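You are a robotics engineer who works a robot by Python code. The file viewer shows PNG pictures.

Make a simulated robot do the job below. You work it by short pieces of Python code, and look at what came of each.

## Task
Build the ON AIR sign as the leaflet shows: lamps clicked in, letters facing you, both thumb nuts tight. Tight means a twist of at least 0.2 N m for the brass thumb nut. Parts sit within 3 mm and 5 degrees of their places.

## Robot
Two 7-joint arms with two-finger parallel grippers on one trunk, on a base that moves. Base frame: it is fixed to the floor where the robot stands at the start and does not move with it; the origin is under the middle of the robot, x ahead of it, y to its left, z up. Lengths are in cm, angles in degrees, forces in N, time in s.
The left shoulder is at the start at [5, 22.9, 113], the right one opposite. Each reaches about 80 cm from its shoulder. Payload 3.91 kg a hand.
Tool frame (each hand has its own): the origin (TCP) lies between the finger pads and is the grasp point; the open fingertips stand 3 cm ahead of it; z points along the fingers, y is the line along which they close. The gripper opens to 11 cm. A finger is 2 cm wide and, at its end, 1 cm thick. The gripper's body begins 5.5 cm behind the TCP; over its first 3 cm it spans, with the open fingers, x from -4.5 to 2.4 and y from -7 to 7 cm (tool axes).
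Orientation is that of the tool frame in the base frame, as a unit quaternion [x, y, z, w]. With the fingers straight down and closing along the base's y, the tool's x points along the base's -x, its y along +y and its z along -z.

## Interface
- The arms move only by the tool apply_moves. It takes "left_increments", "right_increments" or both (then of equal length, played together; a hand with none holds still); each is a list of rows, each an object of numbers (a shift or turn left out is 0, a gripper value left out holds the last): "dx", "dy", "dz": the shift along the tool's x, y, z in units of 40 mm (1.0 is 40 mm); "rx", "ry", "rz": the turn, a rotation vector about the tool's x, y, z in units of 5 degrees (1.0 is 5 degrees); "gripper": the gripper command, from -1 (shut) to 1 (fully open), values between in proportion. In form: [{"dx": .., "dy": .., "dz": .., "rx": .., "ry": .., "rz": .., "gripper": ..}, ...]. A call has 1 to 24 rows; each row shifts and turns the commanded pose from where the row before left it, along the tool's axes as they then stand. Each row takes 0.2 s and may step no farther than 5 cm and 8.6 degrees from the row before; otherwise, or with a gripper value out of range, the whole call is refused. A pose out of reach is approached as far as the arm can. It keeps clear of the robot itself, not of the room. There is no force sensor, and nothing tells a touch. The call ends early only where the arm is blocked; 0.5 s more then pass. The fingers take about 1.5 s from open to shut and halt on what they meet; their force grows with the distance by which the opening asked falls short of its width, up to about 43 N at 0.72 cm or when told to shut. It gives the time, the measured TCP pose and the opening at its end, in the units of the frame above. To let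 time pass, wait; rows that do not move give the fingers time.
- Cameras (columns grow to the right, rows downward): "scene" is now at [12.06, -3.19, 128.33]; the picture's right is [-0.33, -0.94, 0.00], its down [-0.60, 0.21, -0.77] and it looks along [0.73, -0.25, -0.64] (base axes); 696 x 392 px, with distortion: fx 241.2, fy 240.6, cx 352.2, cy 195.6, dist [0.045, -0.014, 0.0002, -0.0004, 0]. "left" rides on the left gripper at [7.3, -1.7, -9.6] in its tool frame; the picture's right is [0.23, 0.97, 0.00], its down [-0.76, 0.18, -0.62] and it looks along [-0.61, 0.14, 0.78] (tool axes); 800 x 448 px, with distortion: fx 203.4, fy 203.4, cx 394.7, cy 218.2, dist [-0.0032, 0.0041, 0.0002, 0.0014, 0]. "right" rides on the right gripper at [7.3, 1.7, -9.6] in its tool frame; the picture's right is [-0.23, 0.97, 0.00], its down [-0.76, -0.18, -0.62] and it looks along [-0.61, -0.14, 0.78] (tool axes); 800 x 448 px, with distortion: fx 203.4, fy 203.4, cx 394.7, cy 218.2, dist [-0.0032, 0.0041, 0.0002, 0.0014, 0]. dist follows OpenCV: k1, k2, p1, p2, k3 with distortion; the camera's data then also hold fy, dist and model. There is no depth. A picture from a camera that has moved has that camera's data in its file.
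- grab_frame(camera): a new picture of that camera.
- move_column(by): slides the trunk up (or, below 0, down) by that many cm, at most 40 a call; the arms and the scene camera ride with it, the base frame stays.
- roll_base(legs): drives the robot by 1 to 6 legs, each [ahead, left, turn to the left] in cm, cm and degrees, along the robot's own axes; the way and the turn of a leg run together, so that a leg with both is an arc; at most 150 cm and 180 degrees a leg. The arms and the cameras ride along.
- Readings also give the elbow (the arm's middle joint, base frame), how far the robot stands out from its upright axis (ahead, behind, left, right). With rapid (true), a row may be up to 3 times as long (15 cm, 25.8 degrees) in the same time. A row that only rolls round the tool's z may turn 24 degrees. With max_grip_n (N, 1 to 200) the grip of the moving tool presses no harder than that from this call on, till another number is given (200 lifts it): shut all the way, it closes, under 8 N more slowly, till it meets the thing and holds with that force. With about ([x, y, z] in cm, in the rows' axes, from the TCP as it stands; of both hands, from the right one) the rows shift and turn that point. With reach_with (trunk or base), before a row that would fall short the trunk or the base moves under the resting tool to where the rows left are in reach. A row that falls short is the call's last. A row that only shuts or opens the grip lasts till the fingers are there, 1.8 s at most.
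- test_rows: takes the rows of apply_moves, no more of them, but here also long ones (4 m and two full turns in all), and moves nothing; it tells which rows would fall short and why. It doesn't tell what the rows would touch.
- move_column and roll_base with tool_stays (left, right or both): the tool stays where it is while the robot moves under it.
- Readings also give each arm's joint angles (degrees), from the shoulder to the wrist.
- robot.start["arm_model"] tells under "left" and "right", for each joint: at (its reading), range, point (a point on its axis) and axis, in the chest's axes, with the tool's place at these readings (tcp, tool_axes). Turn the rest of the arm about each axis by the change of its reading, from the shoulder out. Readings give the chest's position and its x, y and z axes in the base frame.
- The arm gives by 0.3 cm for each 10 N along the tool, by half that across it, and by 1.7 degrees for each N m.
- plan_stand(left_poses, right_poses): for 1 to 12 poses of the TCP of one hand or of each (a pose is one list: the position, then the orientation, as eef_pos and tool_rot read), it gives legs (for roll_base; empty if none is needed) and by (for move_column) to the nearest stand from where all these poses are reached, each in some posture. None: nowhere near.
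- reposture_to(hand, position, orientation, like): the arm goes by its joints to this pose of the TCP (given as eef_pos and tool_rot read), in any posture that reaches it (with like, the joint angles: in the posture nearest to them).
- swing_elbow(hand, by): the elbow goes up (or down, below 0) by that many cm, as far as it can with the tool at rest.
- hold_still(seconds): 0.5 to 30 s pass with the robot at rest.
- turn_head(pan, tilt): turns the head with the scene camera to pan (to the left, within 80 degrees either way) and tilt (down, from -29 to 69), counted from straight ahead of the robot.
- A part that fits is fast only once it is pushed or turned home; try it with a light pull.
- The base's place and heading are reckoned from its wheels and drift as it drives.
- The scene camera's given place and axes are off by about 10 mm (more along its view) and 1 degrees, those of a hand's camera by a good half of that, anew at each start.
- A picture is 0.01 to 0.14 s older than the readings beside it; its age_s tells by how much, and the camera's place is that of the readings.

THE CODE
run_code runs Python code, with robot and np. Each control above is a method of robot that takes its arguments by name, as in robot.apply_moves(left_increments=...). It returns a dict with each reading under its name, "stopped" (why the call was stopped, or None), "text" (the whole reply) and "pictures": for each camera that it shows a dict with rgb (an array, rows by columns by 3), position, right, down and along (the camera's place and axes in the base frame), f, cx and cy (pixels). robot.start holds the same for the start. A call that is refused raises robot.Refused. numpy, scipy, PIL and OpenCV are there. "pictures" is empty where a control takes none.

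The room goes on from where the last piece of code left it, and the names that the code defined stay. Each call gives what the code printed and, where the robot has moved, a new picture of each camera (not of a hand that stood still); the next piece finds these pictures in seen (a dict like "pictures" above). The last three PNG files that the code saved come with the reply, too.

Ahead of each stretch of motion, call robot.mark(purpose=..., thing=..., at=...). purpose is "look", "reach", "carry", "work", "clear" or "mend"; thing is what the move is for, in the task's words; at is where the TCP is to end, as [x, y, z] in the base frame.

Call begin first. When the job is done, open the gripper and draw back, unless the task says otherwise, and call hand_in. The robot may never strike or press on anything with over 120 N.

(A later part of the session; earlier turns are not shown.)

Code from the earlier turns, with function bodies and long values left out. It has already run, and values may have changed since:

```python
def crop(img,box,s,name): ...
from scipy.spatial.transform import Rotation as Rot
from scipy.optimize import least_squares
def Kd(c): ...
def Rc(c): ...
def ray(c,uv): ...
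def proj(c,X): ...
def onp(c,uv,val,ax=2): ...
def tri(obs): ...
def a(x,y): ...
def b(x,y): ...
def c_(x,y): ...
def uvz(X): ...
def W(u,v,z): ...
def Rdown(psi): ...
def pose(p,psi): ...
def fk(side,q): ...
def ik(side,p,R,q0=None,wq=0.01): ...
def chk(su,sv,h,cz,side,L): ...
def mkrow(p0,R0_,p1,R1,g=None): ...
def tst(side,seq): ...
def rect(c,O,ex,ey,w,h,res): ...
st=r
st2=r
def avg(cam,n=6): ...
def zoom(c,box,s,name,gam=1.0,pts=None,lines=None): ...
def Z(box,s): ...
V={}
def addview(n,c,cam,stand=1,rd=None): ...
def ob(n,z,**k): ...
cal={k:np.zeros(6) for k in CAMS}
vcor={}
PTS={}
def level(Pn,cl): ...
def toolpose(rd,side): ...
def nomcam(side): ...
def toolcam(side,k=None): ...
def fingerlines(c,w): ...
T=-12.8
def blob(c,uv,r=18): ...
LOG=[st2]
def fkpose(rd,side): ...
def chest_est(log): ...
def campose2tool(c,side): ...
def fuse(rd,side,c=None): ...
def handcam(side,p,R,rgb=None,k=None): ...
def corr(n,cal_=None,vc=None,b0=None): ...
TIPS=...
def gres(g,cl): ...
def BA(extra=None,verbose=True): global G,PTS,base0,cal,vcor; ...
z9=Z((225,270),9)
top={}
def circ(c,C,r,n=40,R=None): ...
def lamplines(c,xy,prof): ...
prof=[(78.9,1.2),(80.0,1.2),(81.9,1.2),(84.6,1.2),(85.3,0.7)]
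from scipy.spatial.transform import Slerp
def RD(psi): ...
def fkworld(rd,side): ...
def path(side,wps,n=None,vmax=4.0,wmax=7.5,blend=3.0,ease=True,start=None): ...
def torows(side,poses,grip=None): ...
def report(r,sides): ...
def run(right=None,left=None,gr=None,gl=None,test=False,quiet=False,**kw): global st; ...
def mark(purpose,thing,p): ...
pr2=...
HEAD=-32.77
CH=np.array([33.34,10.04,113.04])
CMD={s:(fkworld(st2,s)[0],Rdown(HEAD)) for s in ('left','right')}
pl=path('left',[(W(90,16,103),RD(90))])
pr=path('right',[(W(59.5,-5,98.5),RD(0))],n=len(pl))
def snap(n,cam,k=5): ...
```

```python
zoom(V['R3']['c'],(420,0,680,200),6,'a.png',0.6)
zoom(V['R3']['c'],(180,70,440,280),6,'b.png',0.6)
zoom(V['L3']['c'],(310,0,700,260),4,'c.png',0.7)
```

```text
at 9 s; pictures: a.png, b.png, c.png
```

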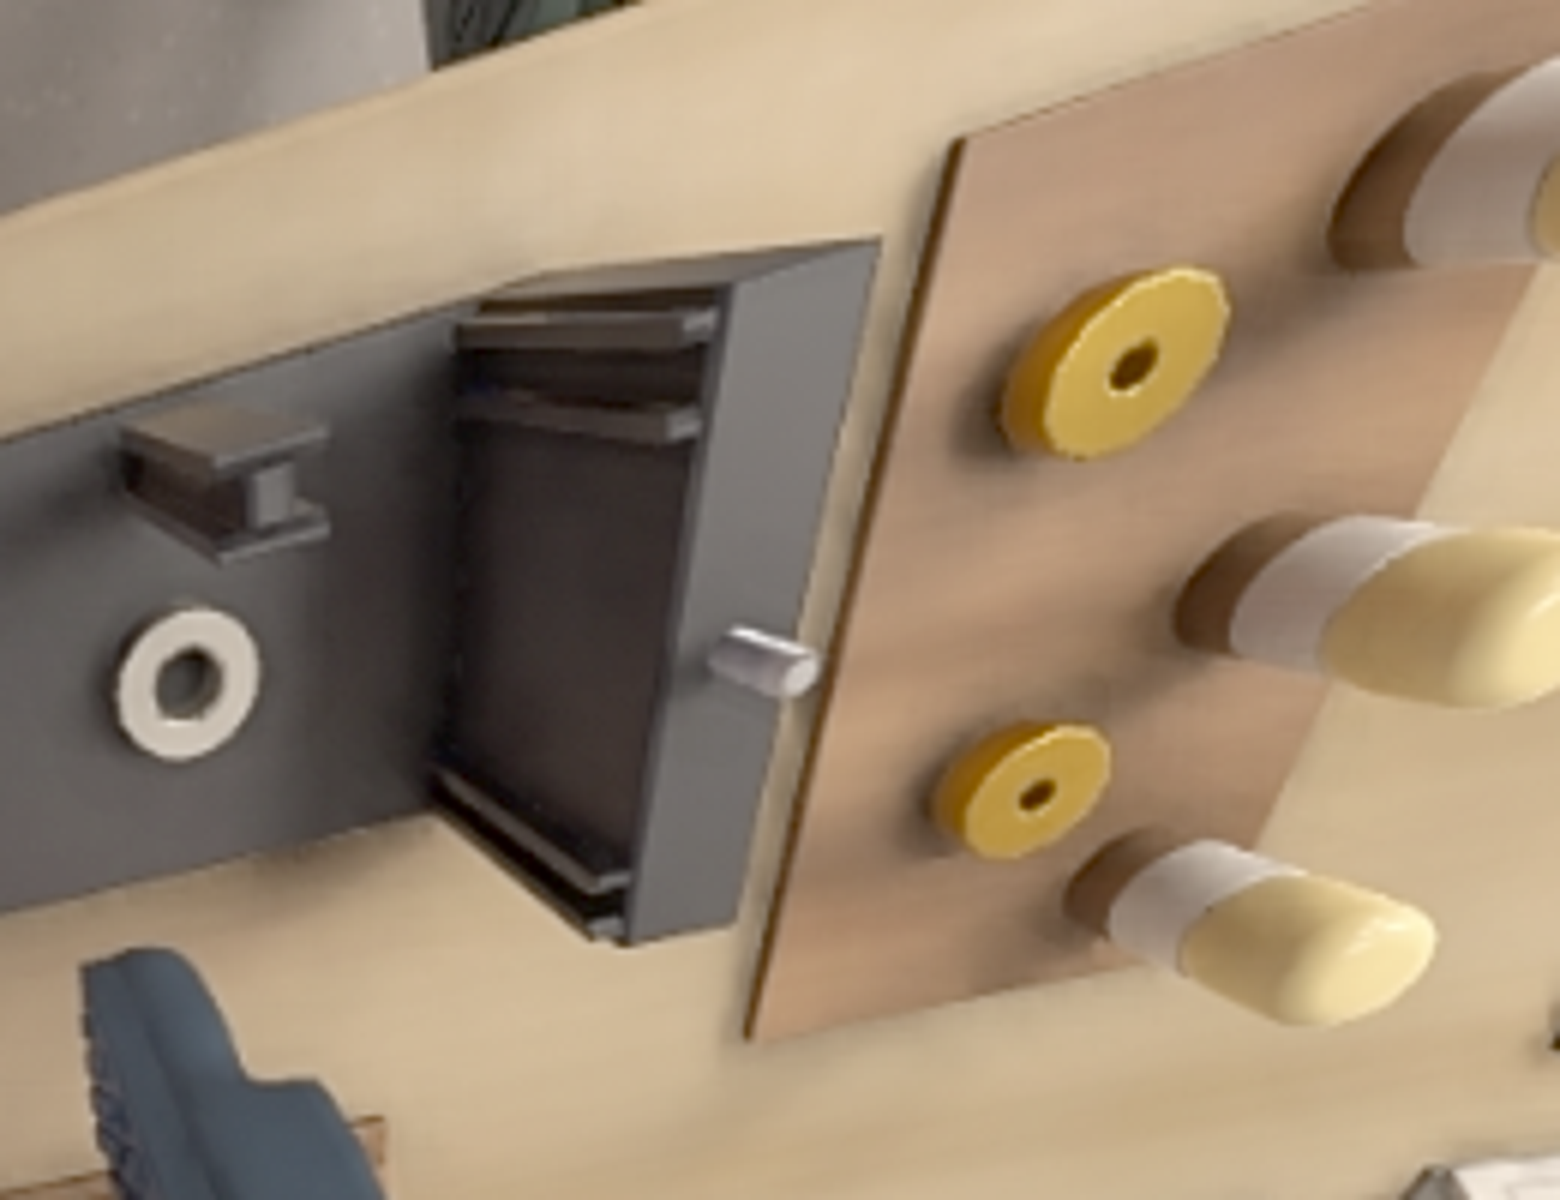

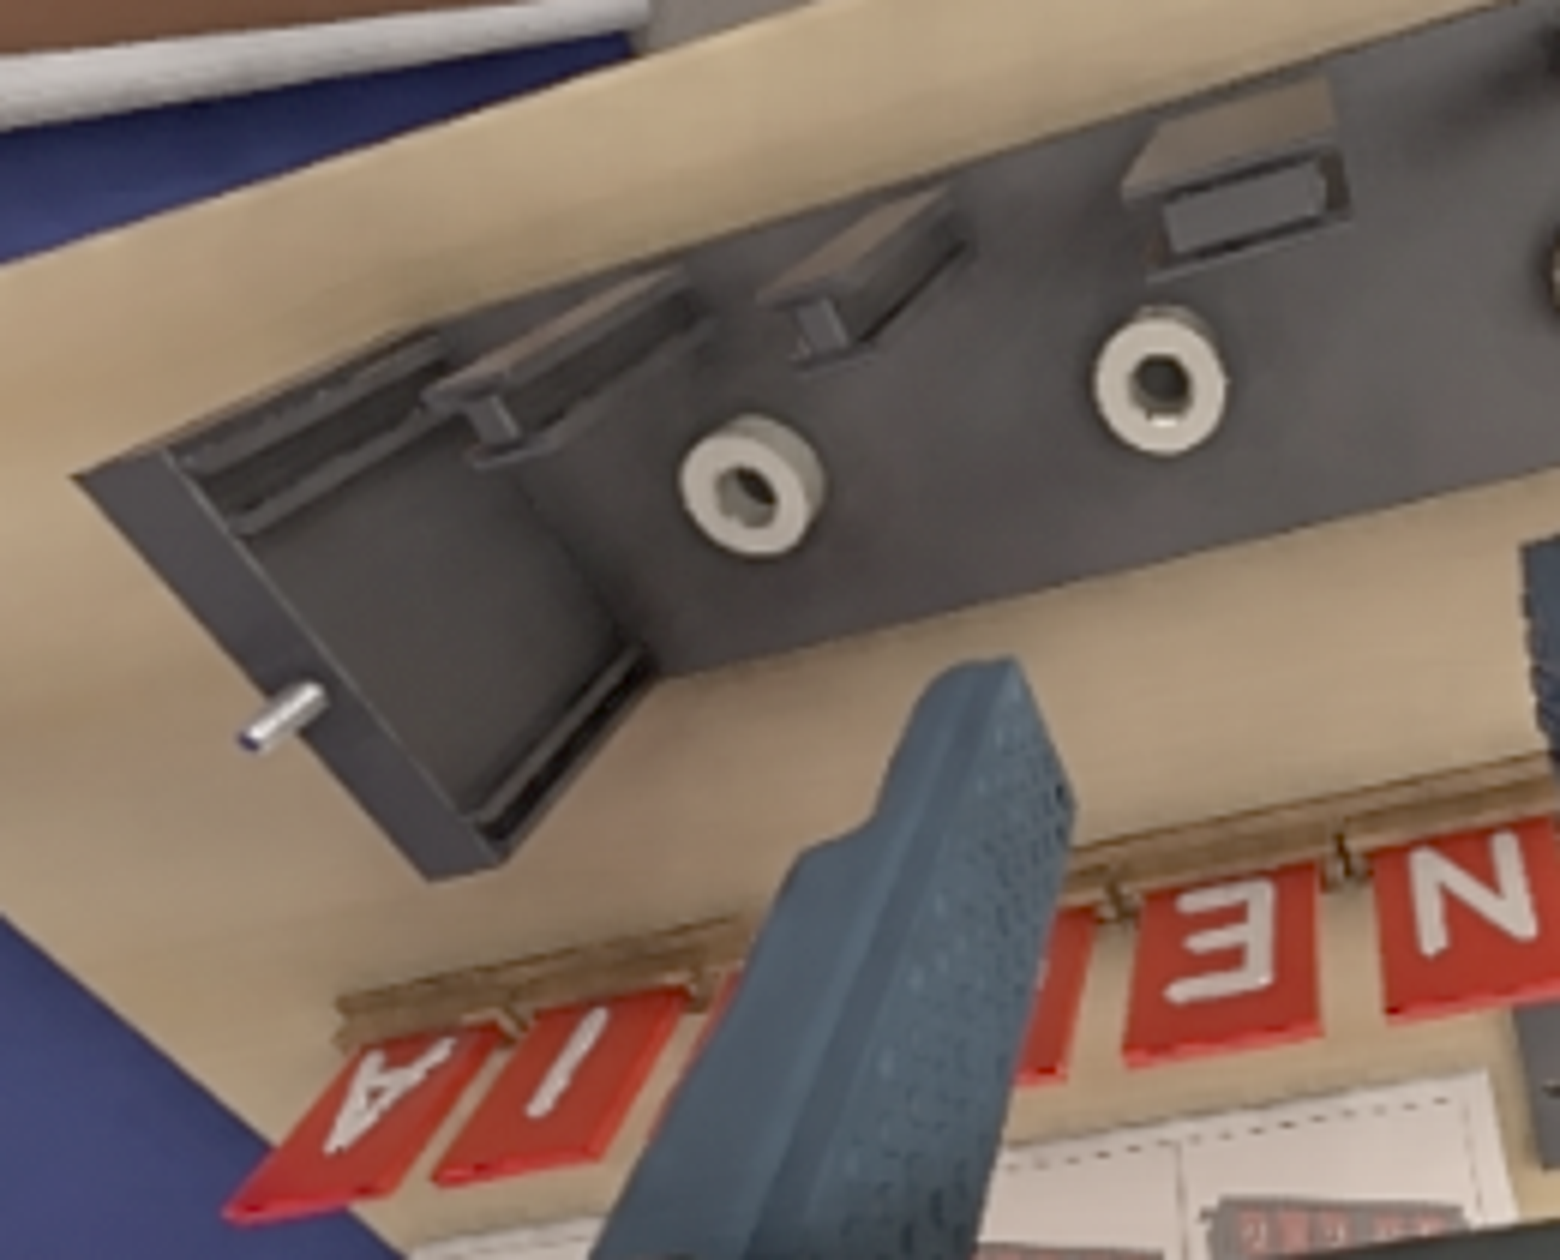

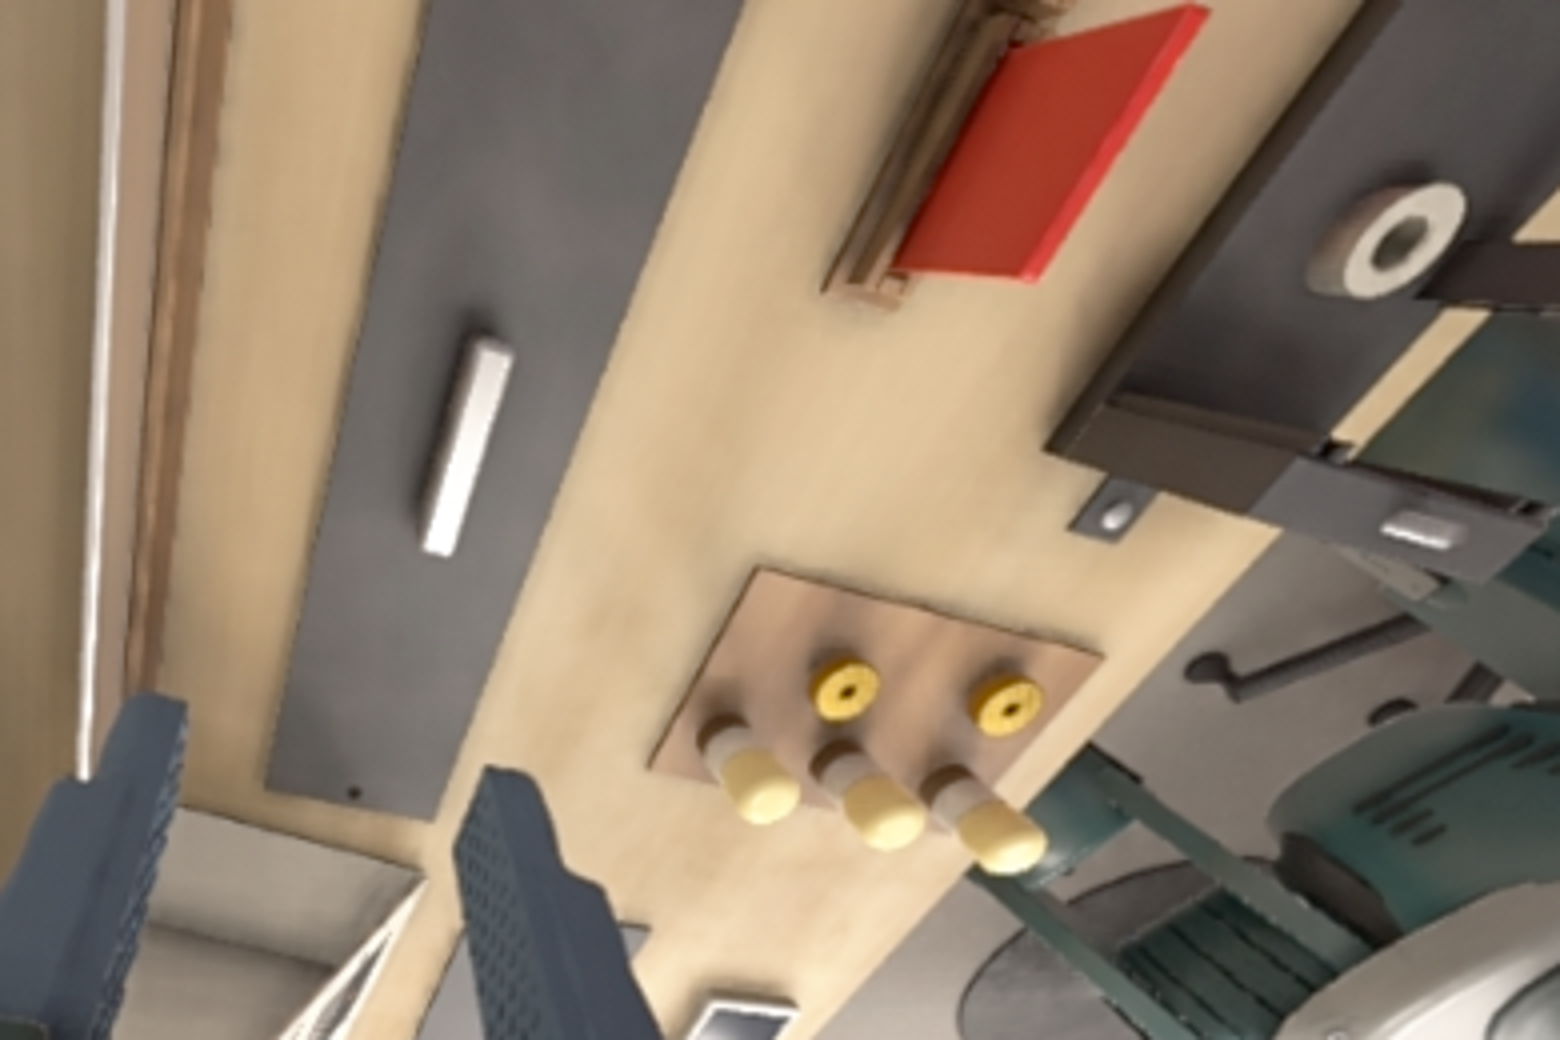

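```python
za=Z((420,0),6); zb=Z((180,70),6); zc=Z((310,0),4)
ob('R3',za,sockL=(188,684),nutN=(1133,363),nutF=(1036,795),studL=(796,674),wLOF=(881,238),wLOB=(738,917),matFR=(964,139),matBR=(756,1040))
ob('R3',zb,sockM=(1160,384),sockR=(747,494),studR=(247,741),wROF=(71,476),wROB=(431,882),A_TR=(222,1215))
ob('R3',Z((150,0),2.8),holeL=(1307,625),holeR=(809,705),lidFL=(1354,566),lidBL=(1297,669),lidBR=(804,741),leafBL=(779,696))
ob('L3',zc,sockL=(1404,240),nutF=(847,692),nutN=(1011,709),matBR=(759,568),matFR=(1104,658),holeL=(354,793),lidBL=(267,788),lidFL=(433,821),screwL=(1116,514),wLOB=(1249,514),wLOF=(1484,583),studL=(1453,535),R_TL=(1038,281),R_TR=(1210,8))
TIPS+=[('right',5,1,1,za(83,967)),('right',5,1,-1,zb(1014,655)),('right',5,-1,-1,zb(1077,805)),('left',5,1,-1,zc(187,702)),('left',5,1,1,zc(486,765)),('left',5,-1,1,zc(453,851))]
for n in ('R3','L3'):
    v=V[n]; print(n,uvz(v['tp'][0]-v['fk'][0]),uvz((v['tp'][1]*v['fk'][1].inv()).as_rotvec(degrees=True)))
BA(level)
for k,p in PTS.items(): print(k,uvz(p))
```

```text
R3 [ 0.18 -0.03 -0.05] [ 0.02 -0.09 -0.01]
L3 [ 0.    0.01 -0.12] [-0.05 -0.13 -0.11]
S0 rms 0.33 [-0.01 -0.   -0.02  0.    0.03 -0.03] {'screwL': [0.9, -0.0]}
R0 rms 0.36 [-0.03  0.02  0.02  0.02  0.01  0.05] {'lidFR': [1.2, -0.1]}
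L0 rms 0.41 [ 0.04 -0.01 -0.    0.04 -0.04  0.01] {'matBR': [-0.9, -0.7]}
S2 rms 0.32 [ 0.01 -0.    0.02 -0.01 -0.02  0.03] {'matFR': [-0.2, -0.9], 'tableC': [0.1, -0.9]}
R2 rms 0.30 [ 0.   -0.01 -0.03 -0.01 -0.    0.01] {'R_TL': [1.2, 0.1]}
L2 rms 0.26 [-0.01  0.01 -0.   -0.04  0.02 -0.07] {}
R3 rms 0.29 [-0.01  0.   -0.   -0.01  0.05 -0.02] {}
L3 rms 0.24 [ 0.   -0.    0.02  0.01  0.02  0.04] {}
scene [ 0.01 -0.66 -0.13 -1.2   0.16  0.  ] sd [0.11 0.17 0.13 0.15 0.11 0.09]
right [ 0.11  0.11  1.78 -0.33 -0.1   0.1 ] sd [0.02 0.08 0.11 0.09 0.07 0.06]
left [ 0.14 -0.4  -0.01 -0.4   0.27 -0.1 ] sd [0.02 0.08 0.11 0.09 0.07 0.07]
base0 [ 0.47 -0.51  1.17] G [ 2.32  2.54  4.63 -6.45  0.95  0.12  2.97] sd [0.04 0.02 0.04 0.13 0.01 0.02 0.12]
gres [-0.04  0.02 -0.08 -0.09  0.   -0.04  0.03 -0.15  0.05  0.08 -0.03  0.18 -0.13  0.2  -0.07 -0.09 -0.25 -0.2   0.25 -0.47  0.14  0.53  0.03  1.89  0.05 -0.18
 -0.09 -0.24  0.25 -0.44  0.25 -0.34 -0.09  0.46 -0.18  0.17  0.39  0.12  0.1  -0.02 -0.19 -0.54 -0.27 -0.25  0.15 -0.11]
A_TR [ 74.02 -38.97  86.05]
R_TL [73.9   5.47 86.07]
R_TR [73.92  0.58 86.04]
holeL [85.85 29.69 78.4 ]
holeR [86.02 -2.16 78.4 ]
leafBL [84.64 -4.18 78.53]
lidBL [90.1  30.59 78.4 ]
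lidBR [90.23 -2.97 78.4 ]
lidFL [81.44 30.44 78.39]
lidFR [81.63 -3.11 78.4 ]
matBR [72.37 15.29 78.32]
matFL [55.41 25.03 78.3 ]
matFR [55.51 15.16 78.29]
nutF [66.67 18.77 79.88]
nutN [59.18 17.82 79.87]
panelTL [97.18 28.67 86.  ]
panelTR [97.16 -1.11 85.99]
screwL [59.97 10.14 78.39]
sockL [60.2   1.61 80.63]
sockM [60.22 -7.9  80.63]
sockR [ 60.27 -17.34  80.63]
studL [59.99  8.03 88.5 ]
studR [ 60.09 -23.74  88.56]
tableC [ 52.82 -47.97  77.81]
tpBR [77.36 34.72 78.52]
wLOB [64.27  8.86 86.97]
wROB [ 64.52 -24.54  86.94]
wROF [ 55.76 -24.59  86.95]
wLOF [55.62  8.83 86.95]
at 9 s; pictures: none, as the robot has not moved
```

```python
from scipy.ndimage import map_coordinates, gaussian_filter1d
def edges_find(c,A,B,rng,gam=0.7):
    """A: 3D sample points, B: points a little along the edge. returns found uv, normals, strength"""
    pa,pb=proj(c,A),proj(c,B); t=pb-pa; t/=np.linalg.norm(t,axis=1)[:,None]+1e-12; nrm=np.c_[-t[:,1],t[:,0]]
    ss=np.arange(-rng-1,rng+1.01,0.25); img=(c['rgb']/255.)**gam
    prof=0
    for o in (-.7,0,.7):
        q=pa[:,None]+nrm[:,None]*ss[None,:,None]+o*t[:,None]
        prof=prof+np.stack([map_coordinates(img[...,k],[q[...,1],q[...,0]],order=1,mode='nearest') for k in range(3)],-1)/3
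    g=np.linalg.norm(gaussian_filter1d(prof,2.0,axis=1,order=1),axis=2)*4
    gw=g*np.exp(-.5*(ss/(rng*1.2))**2); gw[:,:4]=0; gw[:,-4:]=0
    i=np.clip(gw.argmax(1),1,len(ss)-2); k=np.arange(len(A)); y0,y1,y2=g[k,i-1],g[k,i],g[k,i+1]
    ok=(y1>=y0*.98)&(y1>=y2*.98)&(pa[:,0]>2)&(pa[:,1]>2)&(pa[:,0]<img.shape[1]-3)&(pa[:,1]<img.shape[0]-3)
    d=ss[i]+.25*np.clip(.5*(y0-y2)/(y0-2*y1+y2-1e-12),-1,1)
    return pa+nrm*d[:,None],nrm,y1*ok
def efit(cs,model,x0,sd,rngs=(3,2,1.5),thr=0.012,show=None):
    x0=np.array(x0,float); x=x0.copy()
    for rng in rngs:
        M=[edges_find(c,*model(x,c,i),rng) for i,c in enumerate(cs)]
        def f(y):
            o=[]
            for i,(c,(uv,nr,s)) in enumerate(zip(cs,M)):
                o.append((((proj(c,model(y,c,i)[0])-uv)*nr).sum(1)*(s>thr))/0.3)
            return np.concatenate(o+[(y-x0)/np.array(sd)])
        s=least_squares(f,x,loss='cauchy',f_scale=1.5); x=s.x
    e=s.fun[:-len(x)]*.3; e=e[e!=0]
    return x,dict(n=len(e),mad=round(float(np.median(np.abs(e))),2),M=M)
def seg(p,q,n):
    p,q=np.array(p,float),np.array(q,float); t=np.linspace(0,1,n)[:,None]; A=p+(q-p)*t; return A,A+(q-p)/np.linalg.norm(q-p)*0.02
def arc(C,r,a0,a1,n,R=None):
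    t=np.radians(np.linspace(a0,a1,n)); f=lambda t:np.c_[r*np.cos(t),r*np.sin(t),0*t]; g=(lambda d:d) if R is None else R.apply
    return np.array(C)+g(f(t)),np.array(C)+g(f(t+.02))
def cat(L): return np.vstack([l[0] for l in L]),np.vstack([l[1] for l in L])
def sil(c,xy,r,z0,z1,n):
    d=c['position'][:2]-np.array(xy); az=np.arctan2(d[1],d[0]); al=np.arccos(r/np.linalg.norm(d))
    return [seg([xy[0]+r*np.cos(az+s*al),xy[1]+r*np.sin(az+s*al),z0],[xy[0]+r*np.cos(az+s*al),xy[1]+r*np.sin(az+s*al),z1],n) for s in (-1,1)],np.degrees(az)
def lampmodel(x,c,i):
    xy=x[:2]; r,zb,zc=x[2:5]
    L,az=sil(c,xy,r,zb+.2,zb+3.8,14)
    return cat(L+[arc([*xy,zb],r,az-75,az+75,14),arc([*xy,zc],r,az-75,az+75,14)])
LP={}
for k,u,vs in (('F',69.8,['R3','L3','R2','L2']),('M',63.8,['R3','L3','S2']),('N',57.8,['R3','L3','S2'])):
    x,inf=efit([corr(n) for n in vs],lampmodel,[*W(u,22.45,0)[:2],1.2,79.5,81.4],[.3,.3,.1,.3,.3]); LP[k]=x
    print(k,uvz(np.r_[x[:2],0]),x[2:],inf['n'],inf['mad'])
def ringmodel(x,c,i): return cat([arc(x[:3],x[3],0,350,36),arc(x[:3],x[4],0,340,18)])
for k in ('sockL','sockM','sockR'):
    x,inf=efit([corr(n) for n in (['R3','R2','S2']+(['L3'] if k=='sockL' else []))],ringmodel,[*PTS[k],1.25,.55],[.2,.2,.2,.2,.2],rngs=(2,1.5,1)); print(k,uvz(x[:3]),x[3:],inf['n'],inf['mad'])
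for k in ('nutN','nutF'):
    x,inf=efit([corr(n) for n in ['R3','L3','S2']],ringmodel,[*PTS[k],1.3,.3],[.2,.2,.2,.2,.2],rngs=(2,1.5,1)); print(k,uvz(x[:3]),x[3:],inf['n'],inf['mad'])
c=corr('R3'); zoom(c,(580,0,780,190),7,'a.png',lines=sum([lamplines(c,LP[k],[(78.3,1.2),(LP[k][3],LP[k][2]),(LP[k][4],LP[k][2]),(83.6,1.2),(84.3,.6)]) for k in LP],[]))
```

```text
F [69.87 22.54  0.  ] [ 1.22 79.79 81.57] 196 0.23
M [63.92 22.58  0.  ] [ 1.23 79.74 81.52] 132 0.24
N [57.92 22.56  0.  ] [ 1.24 79.72 81.51] 133 0.24
sockL [60.22  1.61 80.62] [1.32 0.65] 193 0.14
sockM [60.28 -7.9  80.6 ] [1.32 0.64] 151 0.08
sockR [ 60.34 -17.42  80.59] [1.32 0.65] 156 0.12
nutN [59.21 17.82 79.91] [1.26 0.31] 152 0.2
nutF [66.66 18.78 79.92] [1.28 0.3 ] 147 0.14
at 9 s; pictures: a.png
```

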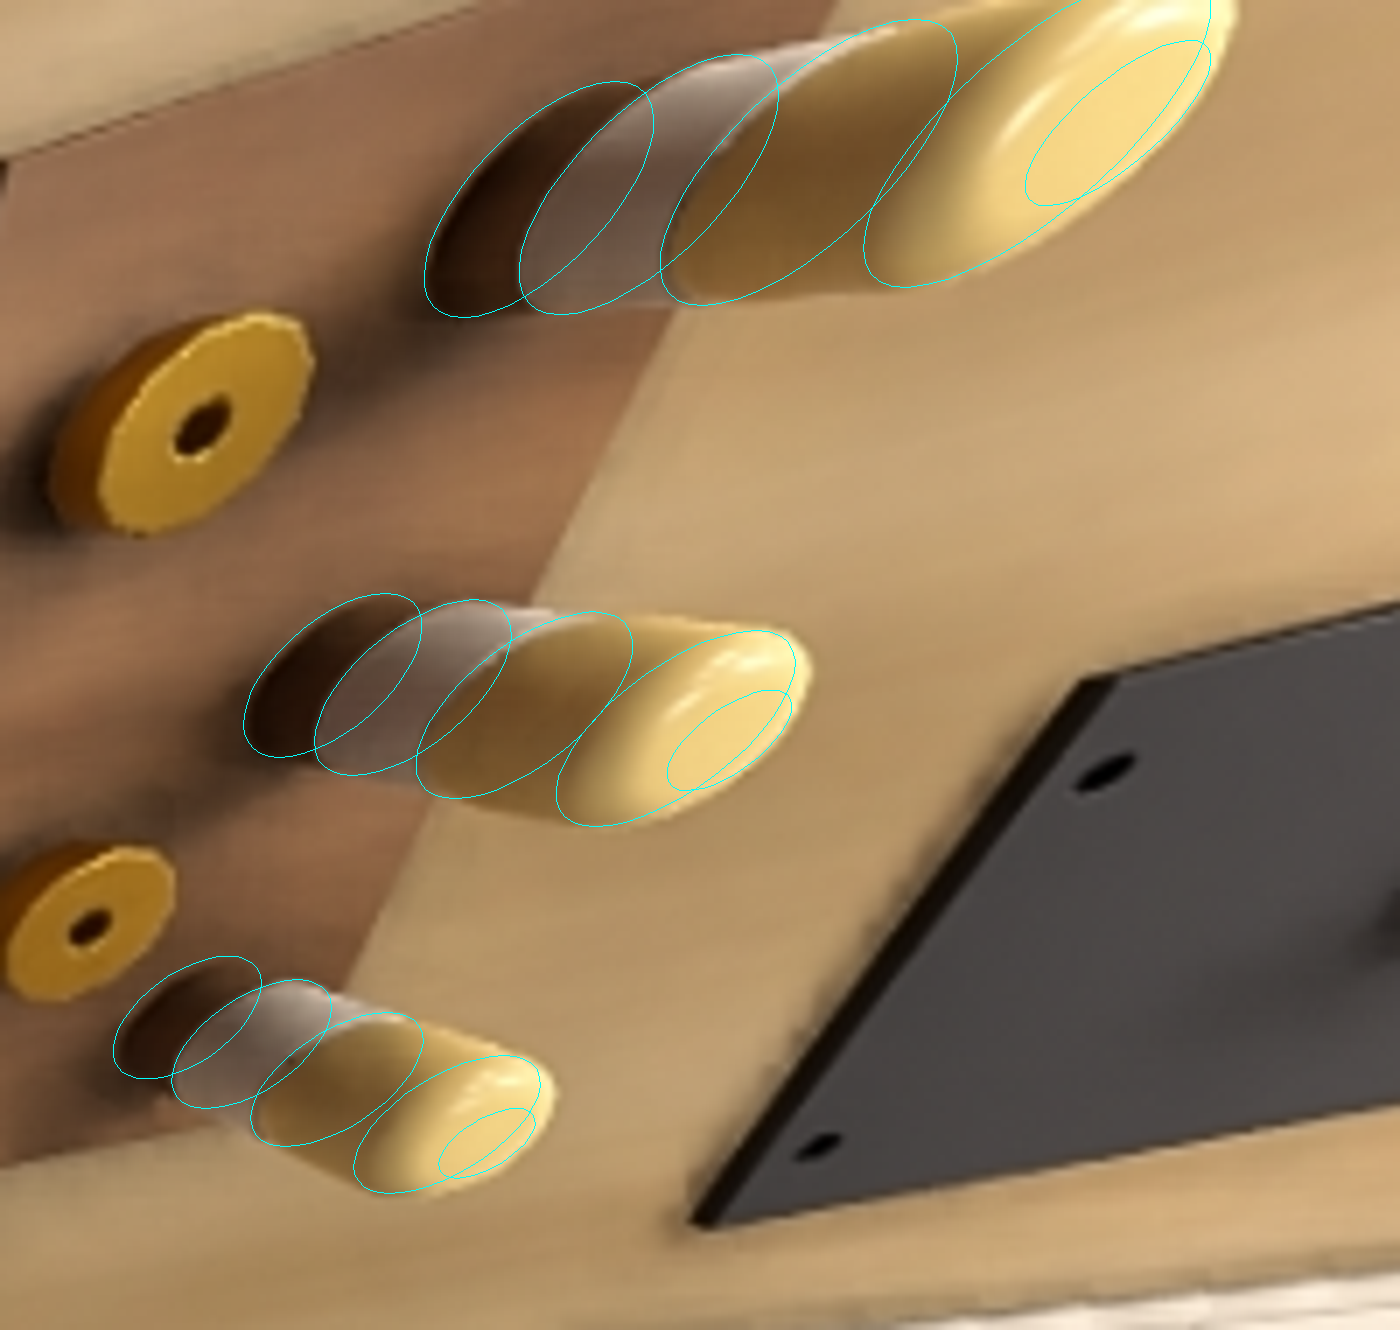

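```python
xy=LP['N'][:2]
mark('reach','lamp',[*xy,83.4])
pr=path('right',[(W(58,20,94),RD(0)),([*xy,91],RD(0)),([*xy,88.3],RD(0))])
run(pr,gr=4.6,test=True)
r=run(pr,gr=4.6)
snap('R4','right')
c=corr('R4'); zoom(c,(250,20,550,300),4.5,'a.png',0.8,lines=sum([lamplines(c,LP[k],[(LP[k][3],LP[k][2]),(LP[k][4],LP[k][2]),(83.7,1.2),(84.4,.6)]) for k in LP],[]))
def intool(n,X):
    v=V[n]; w=vcor.get(n,np.zeros(6)); return (Rot.from_rotvec(np.radians(w[3:]))*v['tp'][1]).inv().apply(np.array(X)-v['tp'][0]-w[:3])
```

```text
10 rows every row is in reach
t 11.3 stopped: None
right cmd [57.92 22.56 88.3 ] read-cmd [0.13 0.04 0.01] fk-cmd [-0.04 -0.02  0.09] rot [0.1  0.13 0.17] [-0.02  0.05  0.3 ] w 4.57 
   q [84.6, -13.7, -96.9, 99.8, -96.1, 85.4, -86.2] elbow [ 58.1   -7.35 110.24] chest [33.38, 10.01, 112.98]
at 11 s; pictures: scene, right, a.png
```

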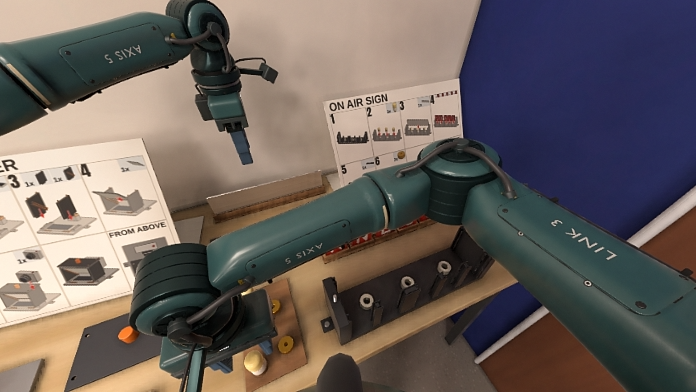

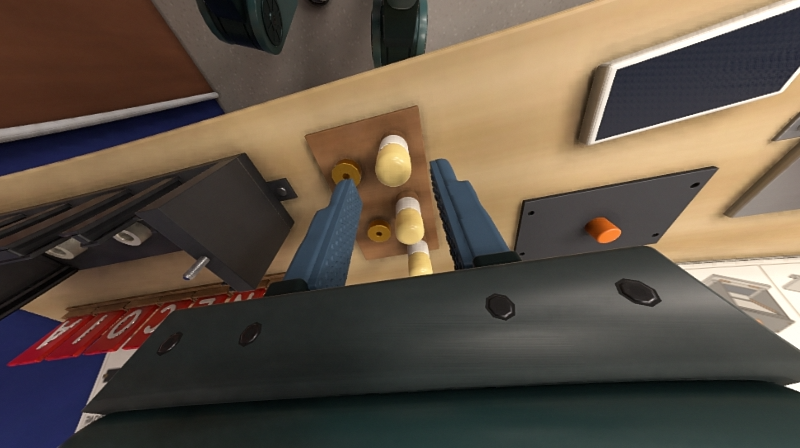

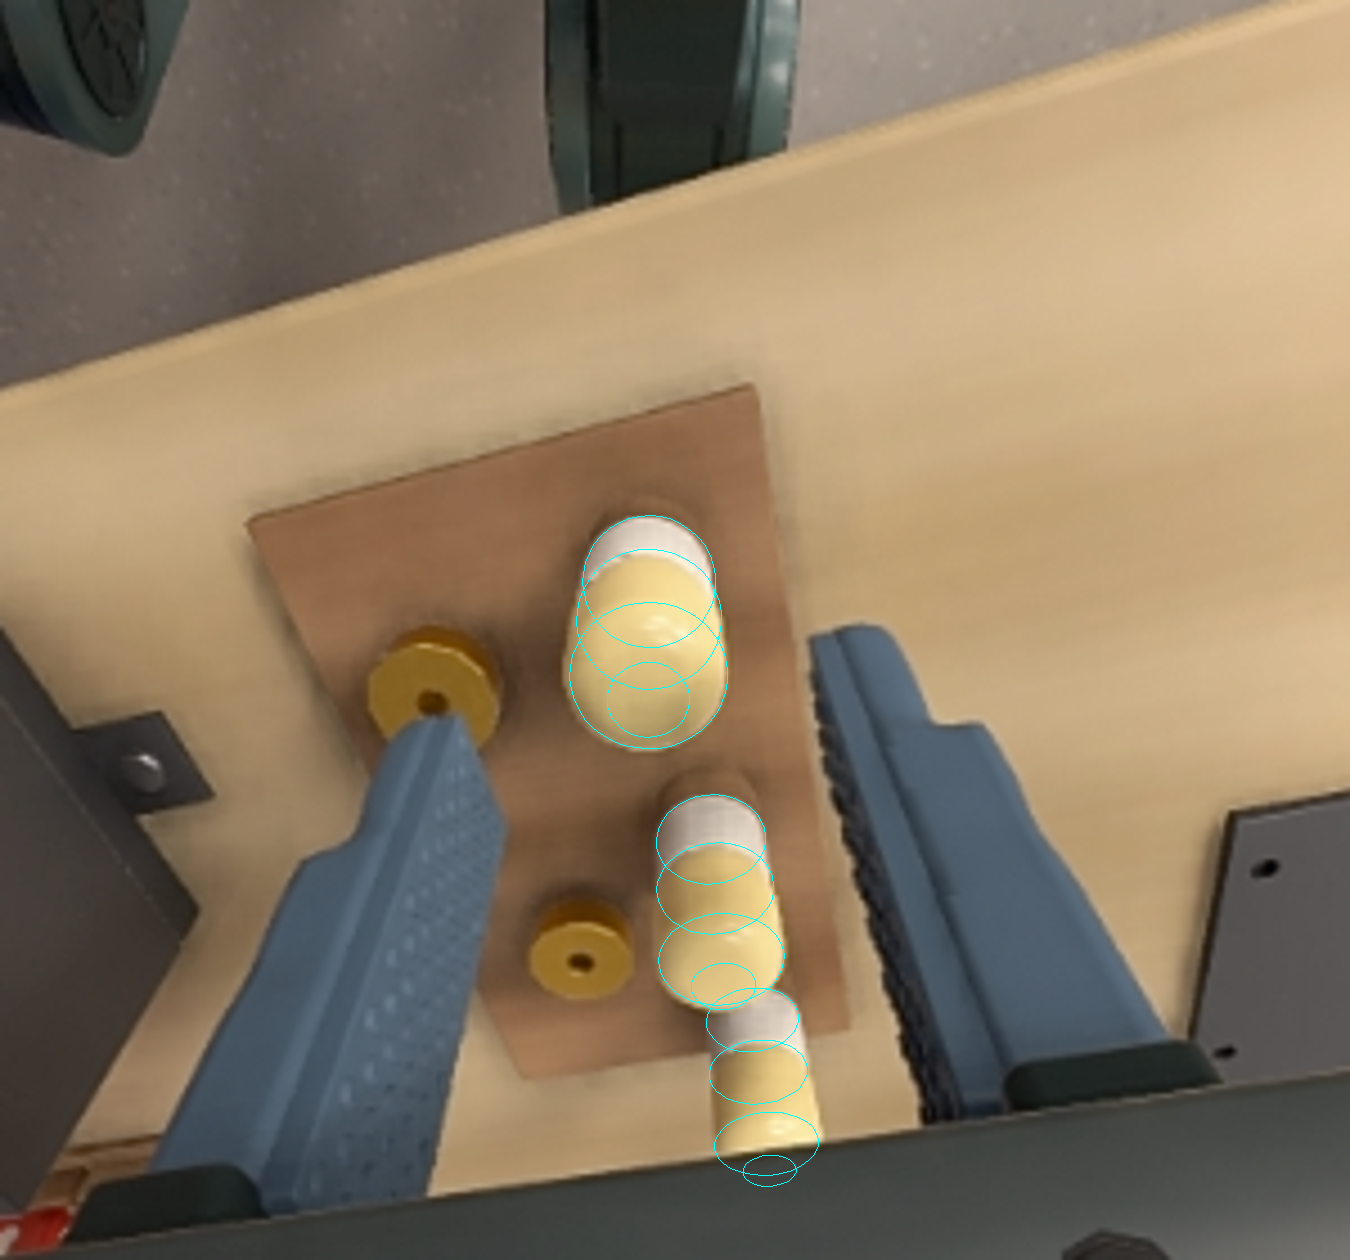

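```python
z4=Z((250,20),4.5)
ob('R4',z4,nutN=(433,702),nutF=(581,962),matFR=(248,524),matFL=(755,385),matBR=(526,1080),screwL=(141,770))
BA(level,verbose=False); print(vcor['R4'],cal['right'])
for k,vs in (('N',['R4','R3','L3']),('M',['R4','R3','L3']),('F',['R3','L3','R2','L2'])):
    LP[k],inf=efit([corr(n) for n in vs],lampmodel,LP[k],[.3,.3,.1,.3,.3]); print(k,uvz(np.r_[LP[k][:2],0]),LP[k][2:],inf['mad'])
def actual(n):
    v=V[n]; w=vcor.get(n,np.zeros(6)); return v['tp'][0]+w[:3],Rot.from_rotvec(np.radians(w[3:]))*v['tp'][1]
off=actual('R4')[0]-CMD['right'][0]; print('actual-cmd',uvz(off),'lamp in tool',intool('R4',[*LP['N'][:2],LP['N'][3]]))
```

```text
[ 0.02 -0.01 -0.04  0.01  0.    0.01] [ 0.11  0.11  1.79 -0.32 -0.09  0.1 ]
N [57.92 22.5   0.  ] [ 1.22 79.78 81.56] 0.19
M [63.91 22.55  0.  ] [ 1.22 79.76 81.58] 0.22
F [69.86 22.54  0.  ] [ 1.22 79.81 81.58] 0.22
actual-cmd [ 0.13 -0.04 -0.04] lamp in tool [ 0.12 -0.02  8.48]
at 11 s; pictures: none, as the robot has not moved
```

```python
tgt=np.r_[LP['N'][:2],83.4]-off*[1,1,0]
mark('reach','lamp',tgt)
pr=path('right',[(tgt,RD(0))],vmax=2.0)
r=run(pr+[pr[-1]],gr=[4.6]*(len(pr)-1)+[4.0,0],max_grip_n=30)
snap('R5','right')
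c=corr('R5'); zoom(c,(280,80,520,300),5.5,'a.png',0.8,lines=sum([lamplines(c,LP[k],[(LP[k][3],LP[k][2]),(LP[k][4],LP[k][2]),(83.7,1.2),(84.4,.6)]) for k in 'N'],[]))
```

```text
t 13.9 stopped: None
right cmd [57.79 22.55 83.4 ] read-cmd [-0.05  0.05  0.04] fk-cmd [-0.03  0.05  0.09] rot [0.1  0.13 0.17] [0.07 0.14 0.15] w 2.33 
   q [80.3, -14.2, -103.0, 97.5, -100.7, 80.8, -86.5] elbow [ 57.74  -7.23 107.43] chest [33.39, 10.01, 112.98]
at 14 s; pictures: scene, right, a.png
```

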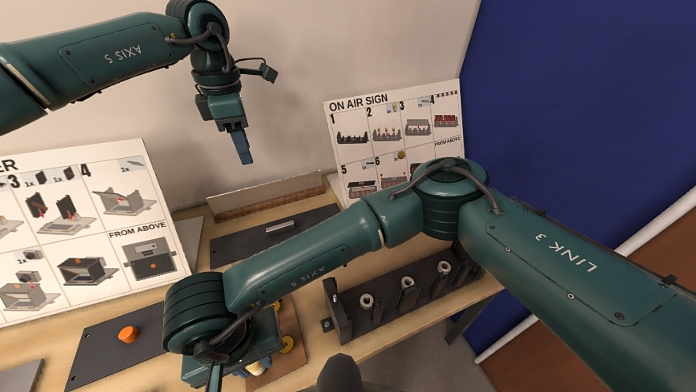

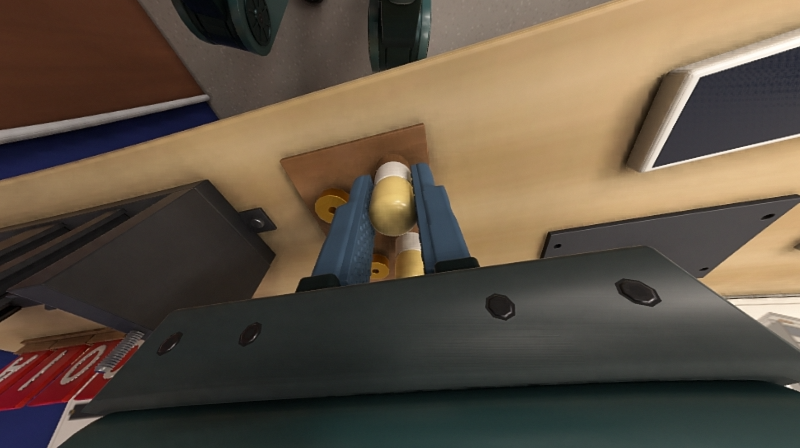

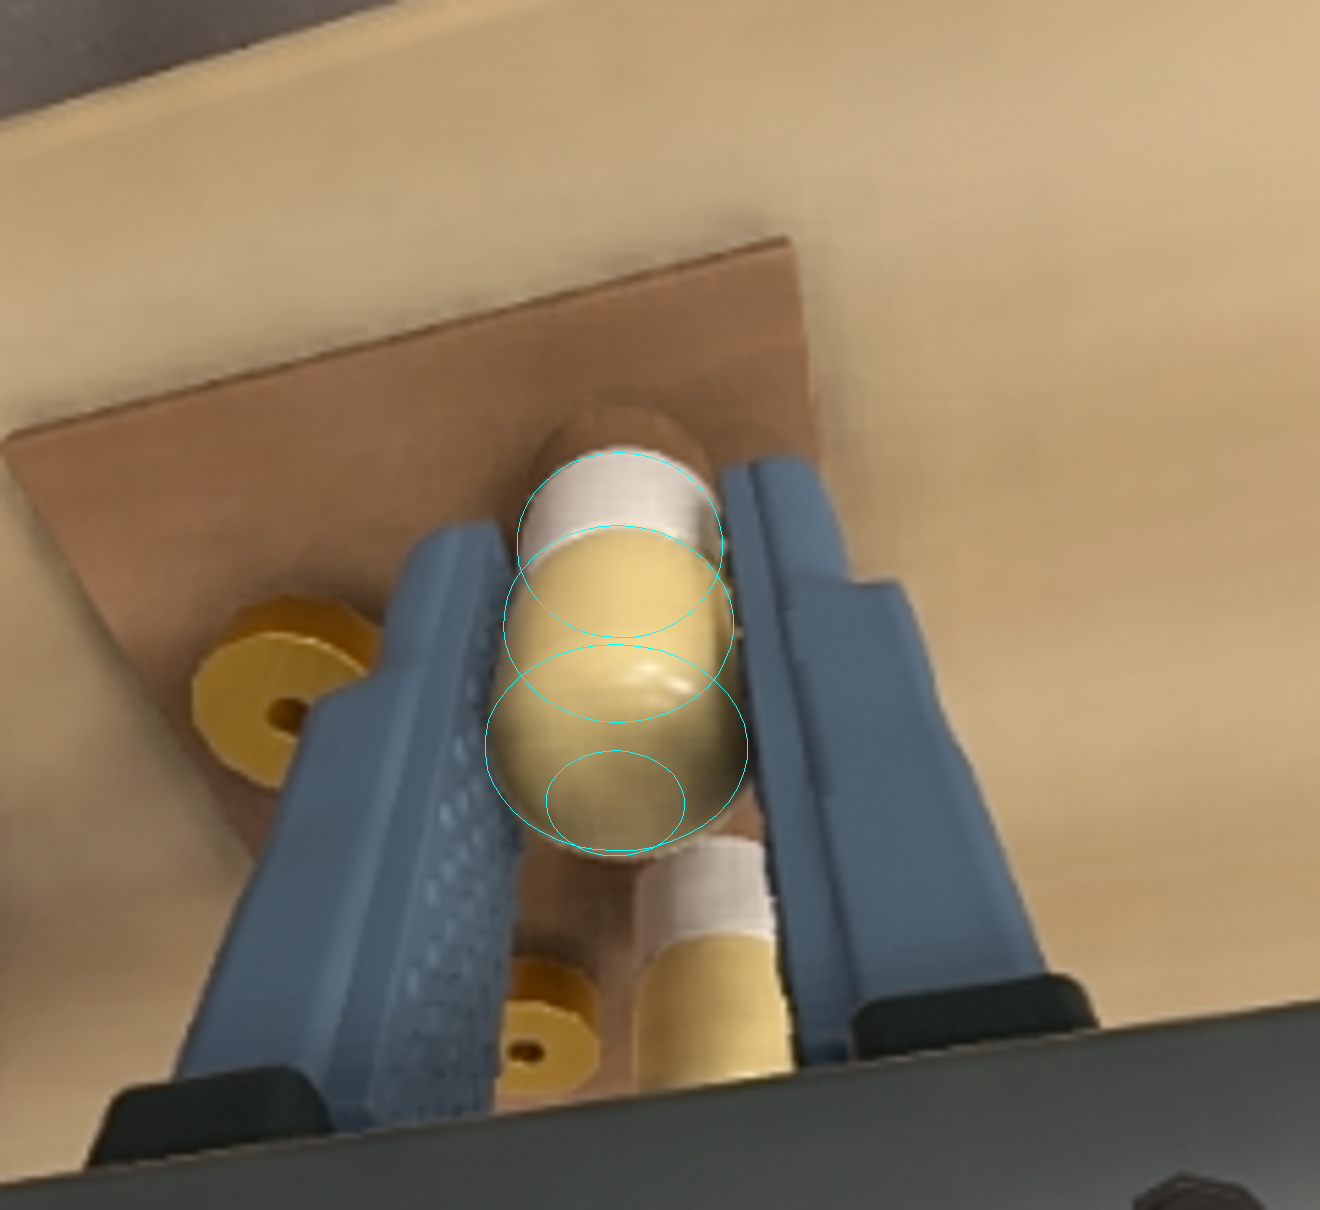

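```python
SK={'L':W(60.22,1.61,80.61),'M':W(60.28,-7.9,80.61),'R':W(60.33,-17.42,80.61)}
p0=CMD['right'][0]; s_=SK['R']
mark('carry','lamp',[*s_[:2],84.2])
pr=path('right',[([*p0[:2],87],RD(0)),(W(58.5,18,95.5),RD(0)),(W(60.3,4,95.5),RD(0)),([*s_[:2],93],RD(0)),([*s_[:2],88.5],RD(0))])
r=run(pr)
snap('R6','right')
c=corr('R6'); zoom(c,(250,40,600,300),4.4,'a.png',0.7,lines=[circ(c,SK[k],r_) for k in SK for r_ in (1.32,.65)])
```

```text
t 17.4 stopped: None
right cmd [ 60.33 -17.42  88.5 ] read-cmd [0.03 0.05 0.13] fk-cmd [-0.01  0.04  0.13] rot [0.1  0.13 0.17] [0.06 0.14 0.16] w 2.39 
   q [81.9, 55.8, -90.8, 116.5, -97.3, 85.4, -139.1] elbow [ 36.97 -35.51 110.4 ] chest [33.39, 10.02, 112.98]
at 17 s; pictures: scene, right, a.png
```

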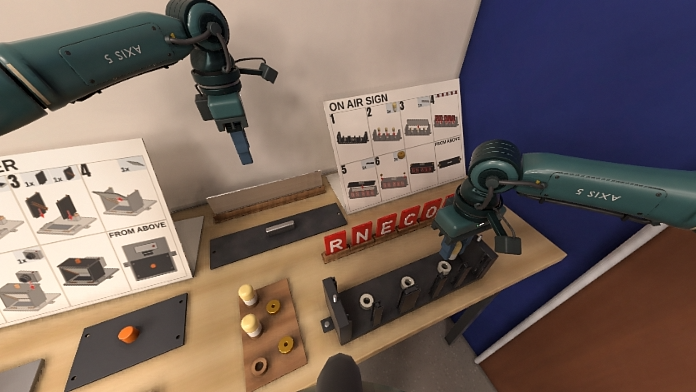

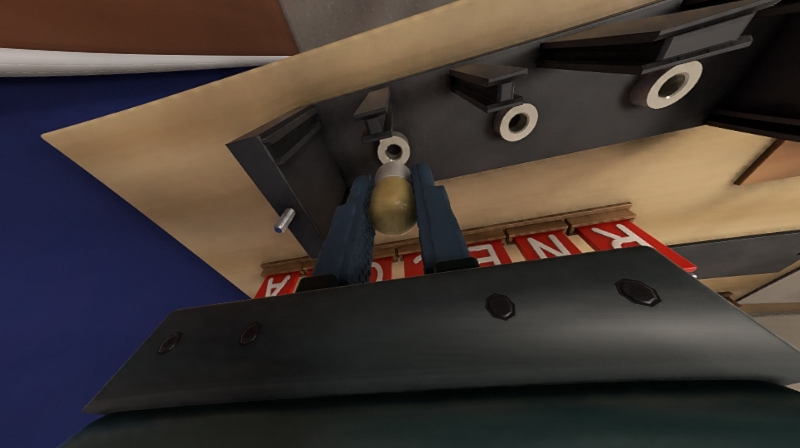

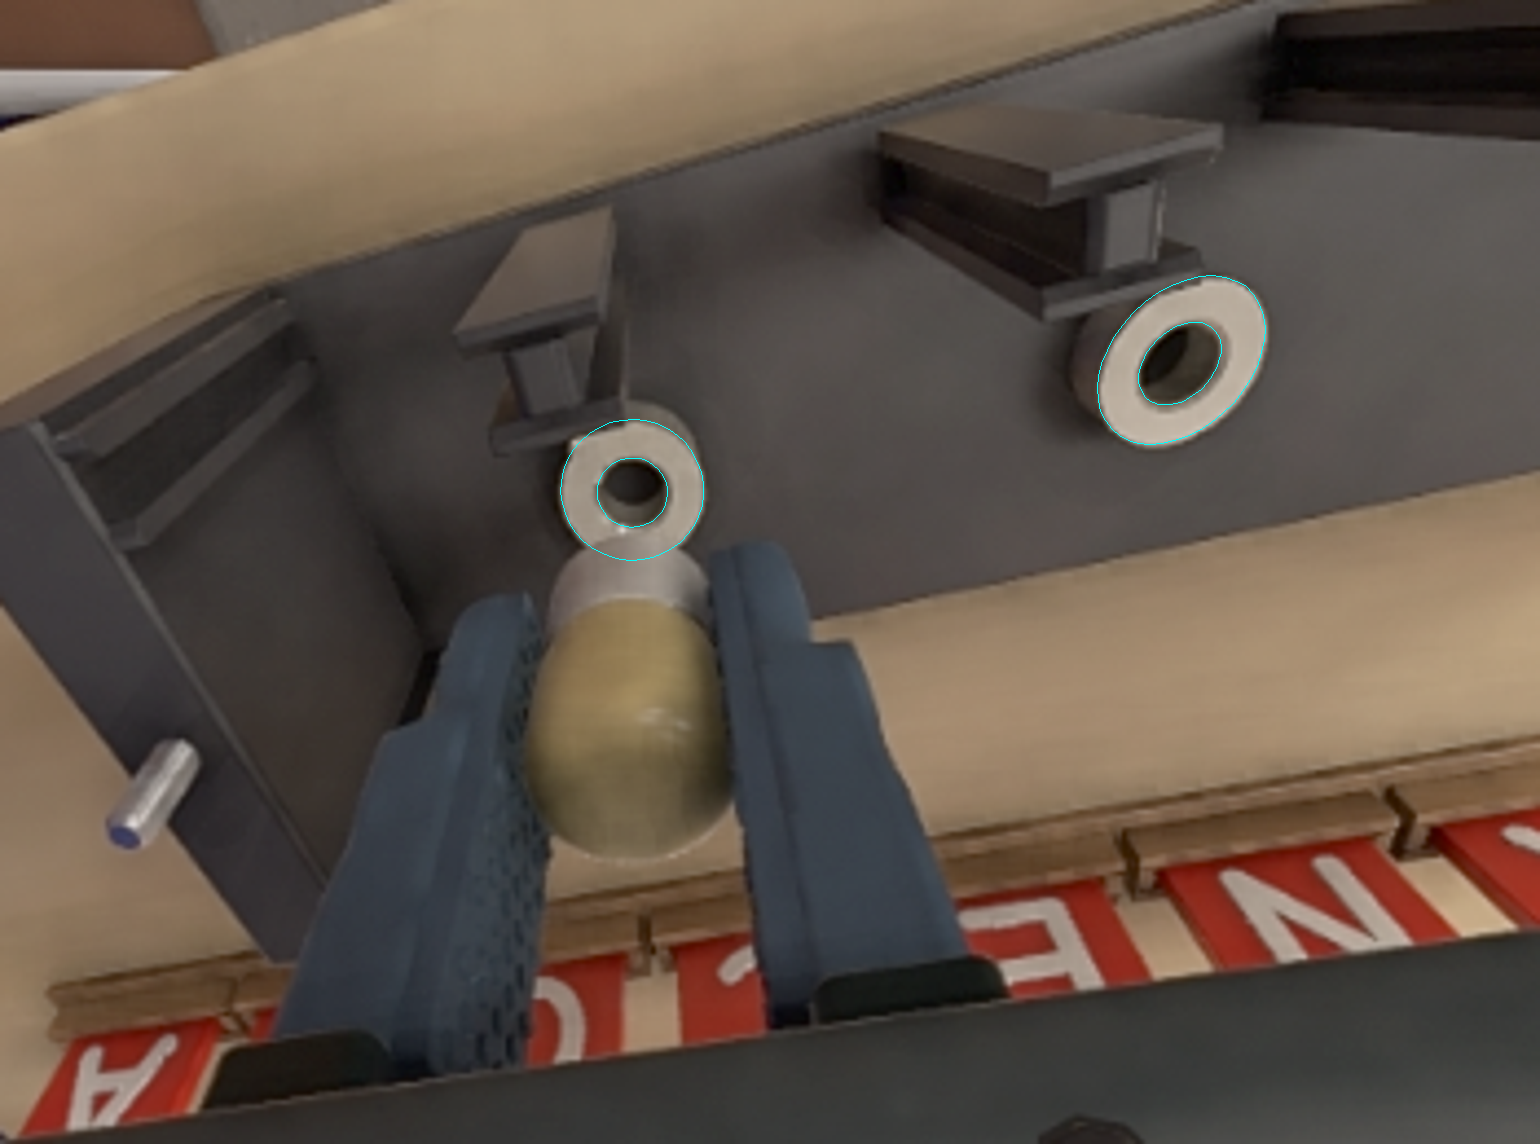

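```python
def ringobs(n,name,C,ro,ri,a=(0,350),rngs=(2,1.5,1)):
    c=corr(n)
    m=lambda x,c,i: cat([arc([x[0],x[1],C[2]],x[2],a[0],a[1],36),arc([x[0],x[1],C[2]],x[3],0,340,24)])
    x,inf=efit([c],m,[C[0],C[1],ro,ri],[.3,.3,.03,.03],rngs=rngs)
    V[n]['obs'][name]=proj(c,[x[0],x[1],C[2]])[0]; return uvz(np.r_[x[:2],C[2]]),x[2:],inf['mad']
for n,ks in (('R6','LMR'),('R3','LMR'),('R2','LMR'),('L3','L')):
    for k in ks: print(n,k,ringobs(n,'sock'+k,SK[k],1.32,.65))
z6=Z((250,40),4.4)
ob('R6',z6,studR=(124,833)); V['R6']['obs']['tableC']=np.array([41.,135.3]); V['R3']['obs']['tableC']=np.array([86.5,144.])
BA(level,verbose=False); print(vcor['R6'],cal['right'])
for k in SK: print(k,uvz(PTS['sock'+k]))
def heldlamp(n,dz=3.65):
    c=corr(n); p,R=actual(n); X=p+R.apply([0,0,dz])
    def m(x,c,i):
        xy=x[:2]; az=np.degrees(np.arctan2(*(c['position'][:2]-xy)[::-1]))
        return cat([arc([*xy,X[2]],1.21,az-65,az+65,20),arc([*xy,X[2]+1.8+x[2]],1.19,az-65,az+65,20)])
    x,inf=efit([c],m,[X[0],X[1],0],[.3,.3,.1],rngs=(3,2,1.2),thr=.008); return intool(n,[*x[:2],X[2]]),x[2],inf['mad']
dz=actual('R5')[0][2]-79.77; print(dz,heldlamp('R5',dz),heldlamp('R6',dz))
print('socket in tool',intool('R6',PTS['sockR']),'actual-cmd',uvz(actual('R6')[0]-CMD['right'][0]), uvz((actual('R6')[1]*CMD['right'][1].inv()).as_rotvec(degrees=True)))
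```

```text
R6 L (array([60.24,  1.62, 80.61]), array([1.25, 0.63]), 0.18)
R6 M (array([60.32, -7.87, 80.61]), array([1.32, 0.64]), 0.13)
R6 R (array([ 60.35, -17.42,  80.61]), array([1.32, 0.65]), 0.16)
R3 L (array([60.24,  1.61, 80.61]), array([1.32, 0.65]), 0.1)
R3 M (array([60.29, -7.9 , 80.61]), array([1.32, 0.65]), 0.06)
R3 R (array([ 60.35, -17.41,  80.61]), array([1.32, 0.67]), 0.1)
R2 L (array([60.22,  1.62, 80.61]), array([1.32, 0.66]), 0.09)
R2 M (array([60.28, -7.89, 80.61]), array([1.32, 0.63]), 0.07)
R2 R (array([ 60.32, -17.39,  80.61]), array([1.33, 0.63]), 0.09)
L3 L (array([60.14,  1.64, 80.61]), array([1.33, 0.67]), 0.12)
[-0.    0.04 -0.04  0.02 -0.01  0.01] [ 0.11  0.11  1.78 -0.32 -0.09  0.1 ]
L [60.21  1.61 80.64]
M [60.28 -7.88 80.66]
R [ 60.32 -17.37  80.66]
3.675389048541618 (array([-0.02, -0.02,  3.68]), np.float64(0.10052788665021978), 0.12) (array([-0.02, -0.03,  3.68]), np.float64(0.11189679350216962), 0.15)
socket in tool [ 0.14 -0.    7.92] actual-cmd [0.14 0.04 0.08] [0.07 0.09 0.22]
at 17 s; pictures: none, as the robot has not moved
```

```python
p,R=actual('R6'); held=np.array([-.02,-.03,3.68]); off=p-CMD['right'][0]
seat=PTS['sockR']-R.apply(held)-off; print(uvz(seat))
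mark('carry','lamp',seat)
Rq=RD(0)
pr=[(seat+[0,0,z],Rq) for z in (3.4,2.3,1.6,1.1,.7,.3,0,-.3,-.55)]
r=run(pr)
snap('R7','right'); snap('S7','scene')
print(uvz(V['R7']['tp'][0]),heldlamp('R7',3.68))
c=corr('R7'); zoom(c,(300,90,520,270),6,'a.png',0.7,lines=[circ(c,PTS['sock'+k],r_) for k in SK for r_ in (1.32,)])
zoom(corr('S7'),(400,220,500,310),10,'b.png',.7)
```

```text
[ 60.16 -17.39  84.26]
t 19.4 stopped: None
right cmd [ 60.16 -17.39  83.71] read-cmd [ 0.1  -0.01  0.68] fk-cmd [ 0.11 -0.03  0.73] rot [ 0.01 -0.11  0.28] [ 0.08 -0.08  0.17] w 2.39 
   q [78.8, 55.0, -95.0, 114.7, -101.9, 79.8, -139.1] elbow [ 36.7  -35.28 108.91] chest [33.36, 10.06, 112.91]
[ 60.3  -17.42  84.32] (array([-0.02, -0.03,  3.68]), np.float64(0.09320889654307951), 0.11)
at 19 s; pictures: scene, right, a.png, b.png
```

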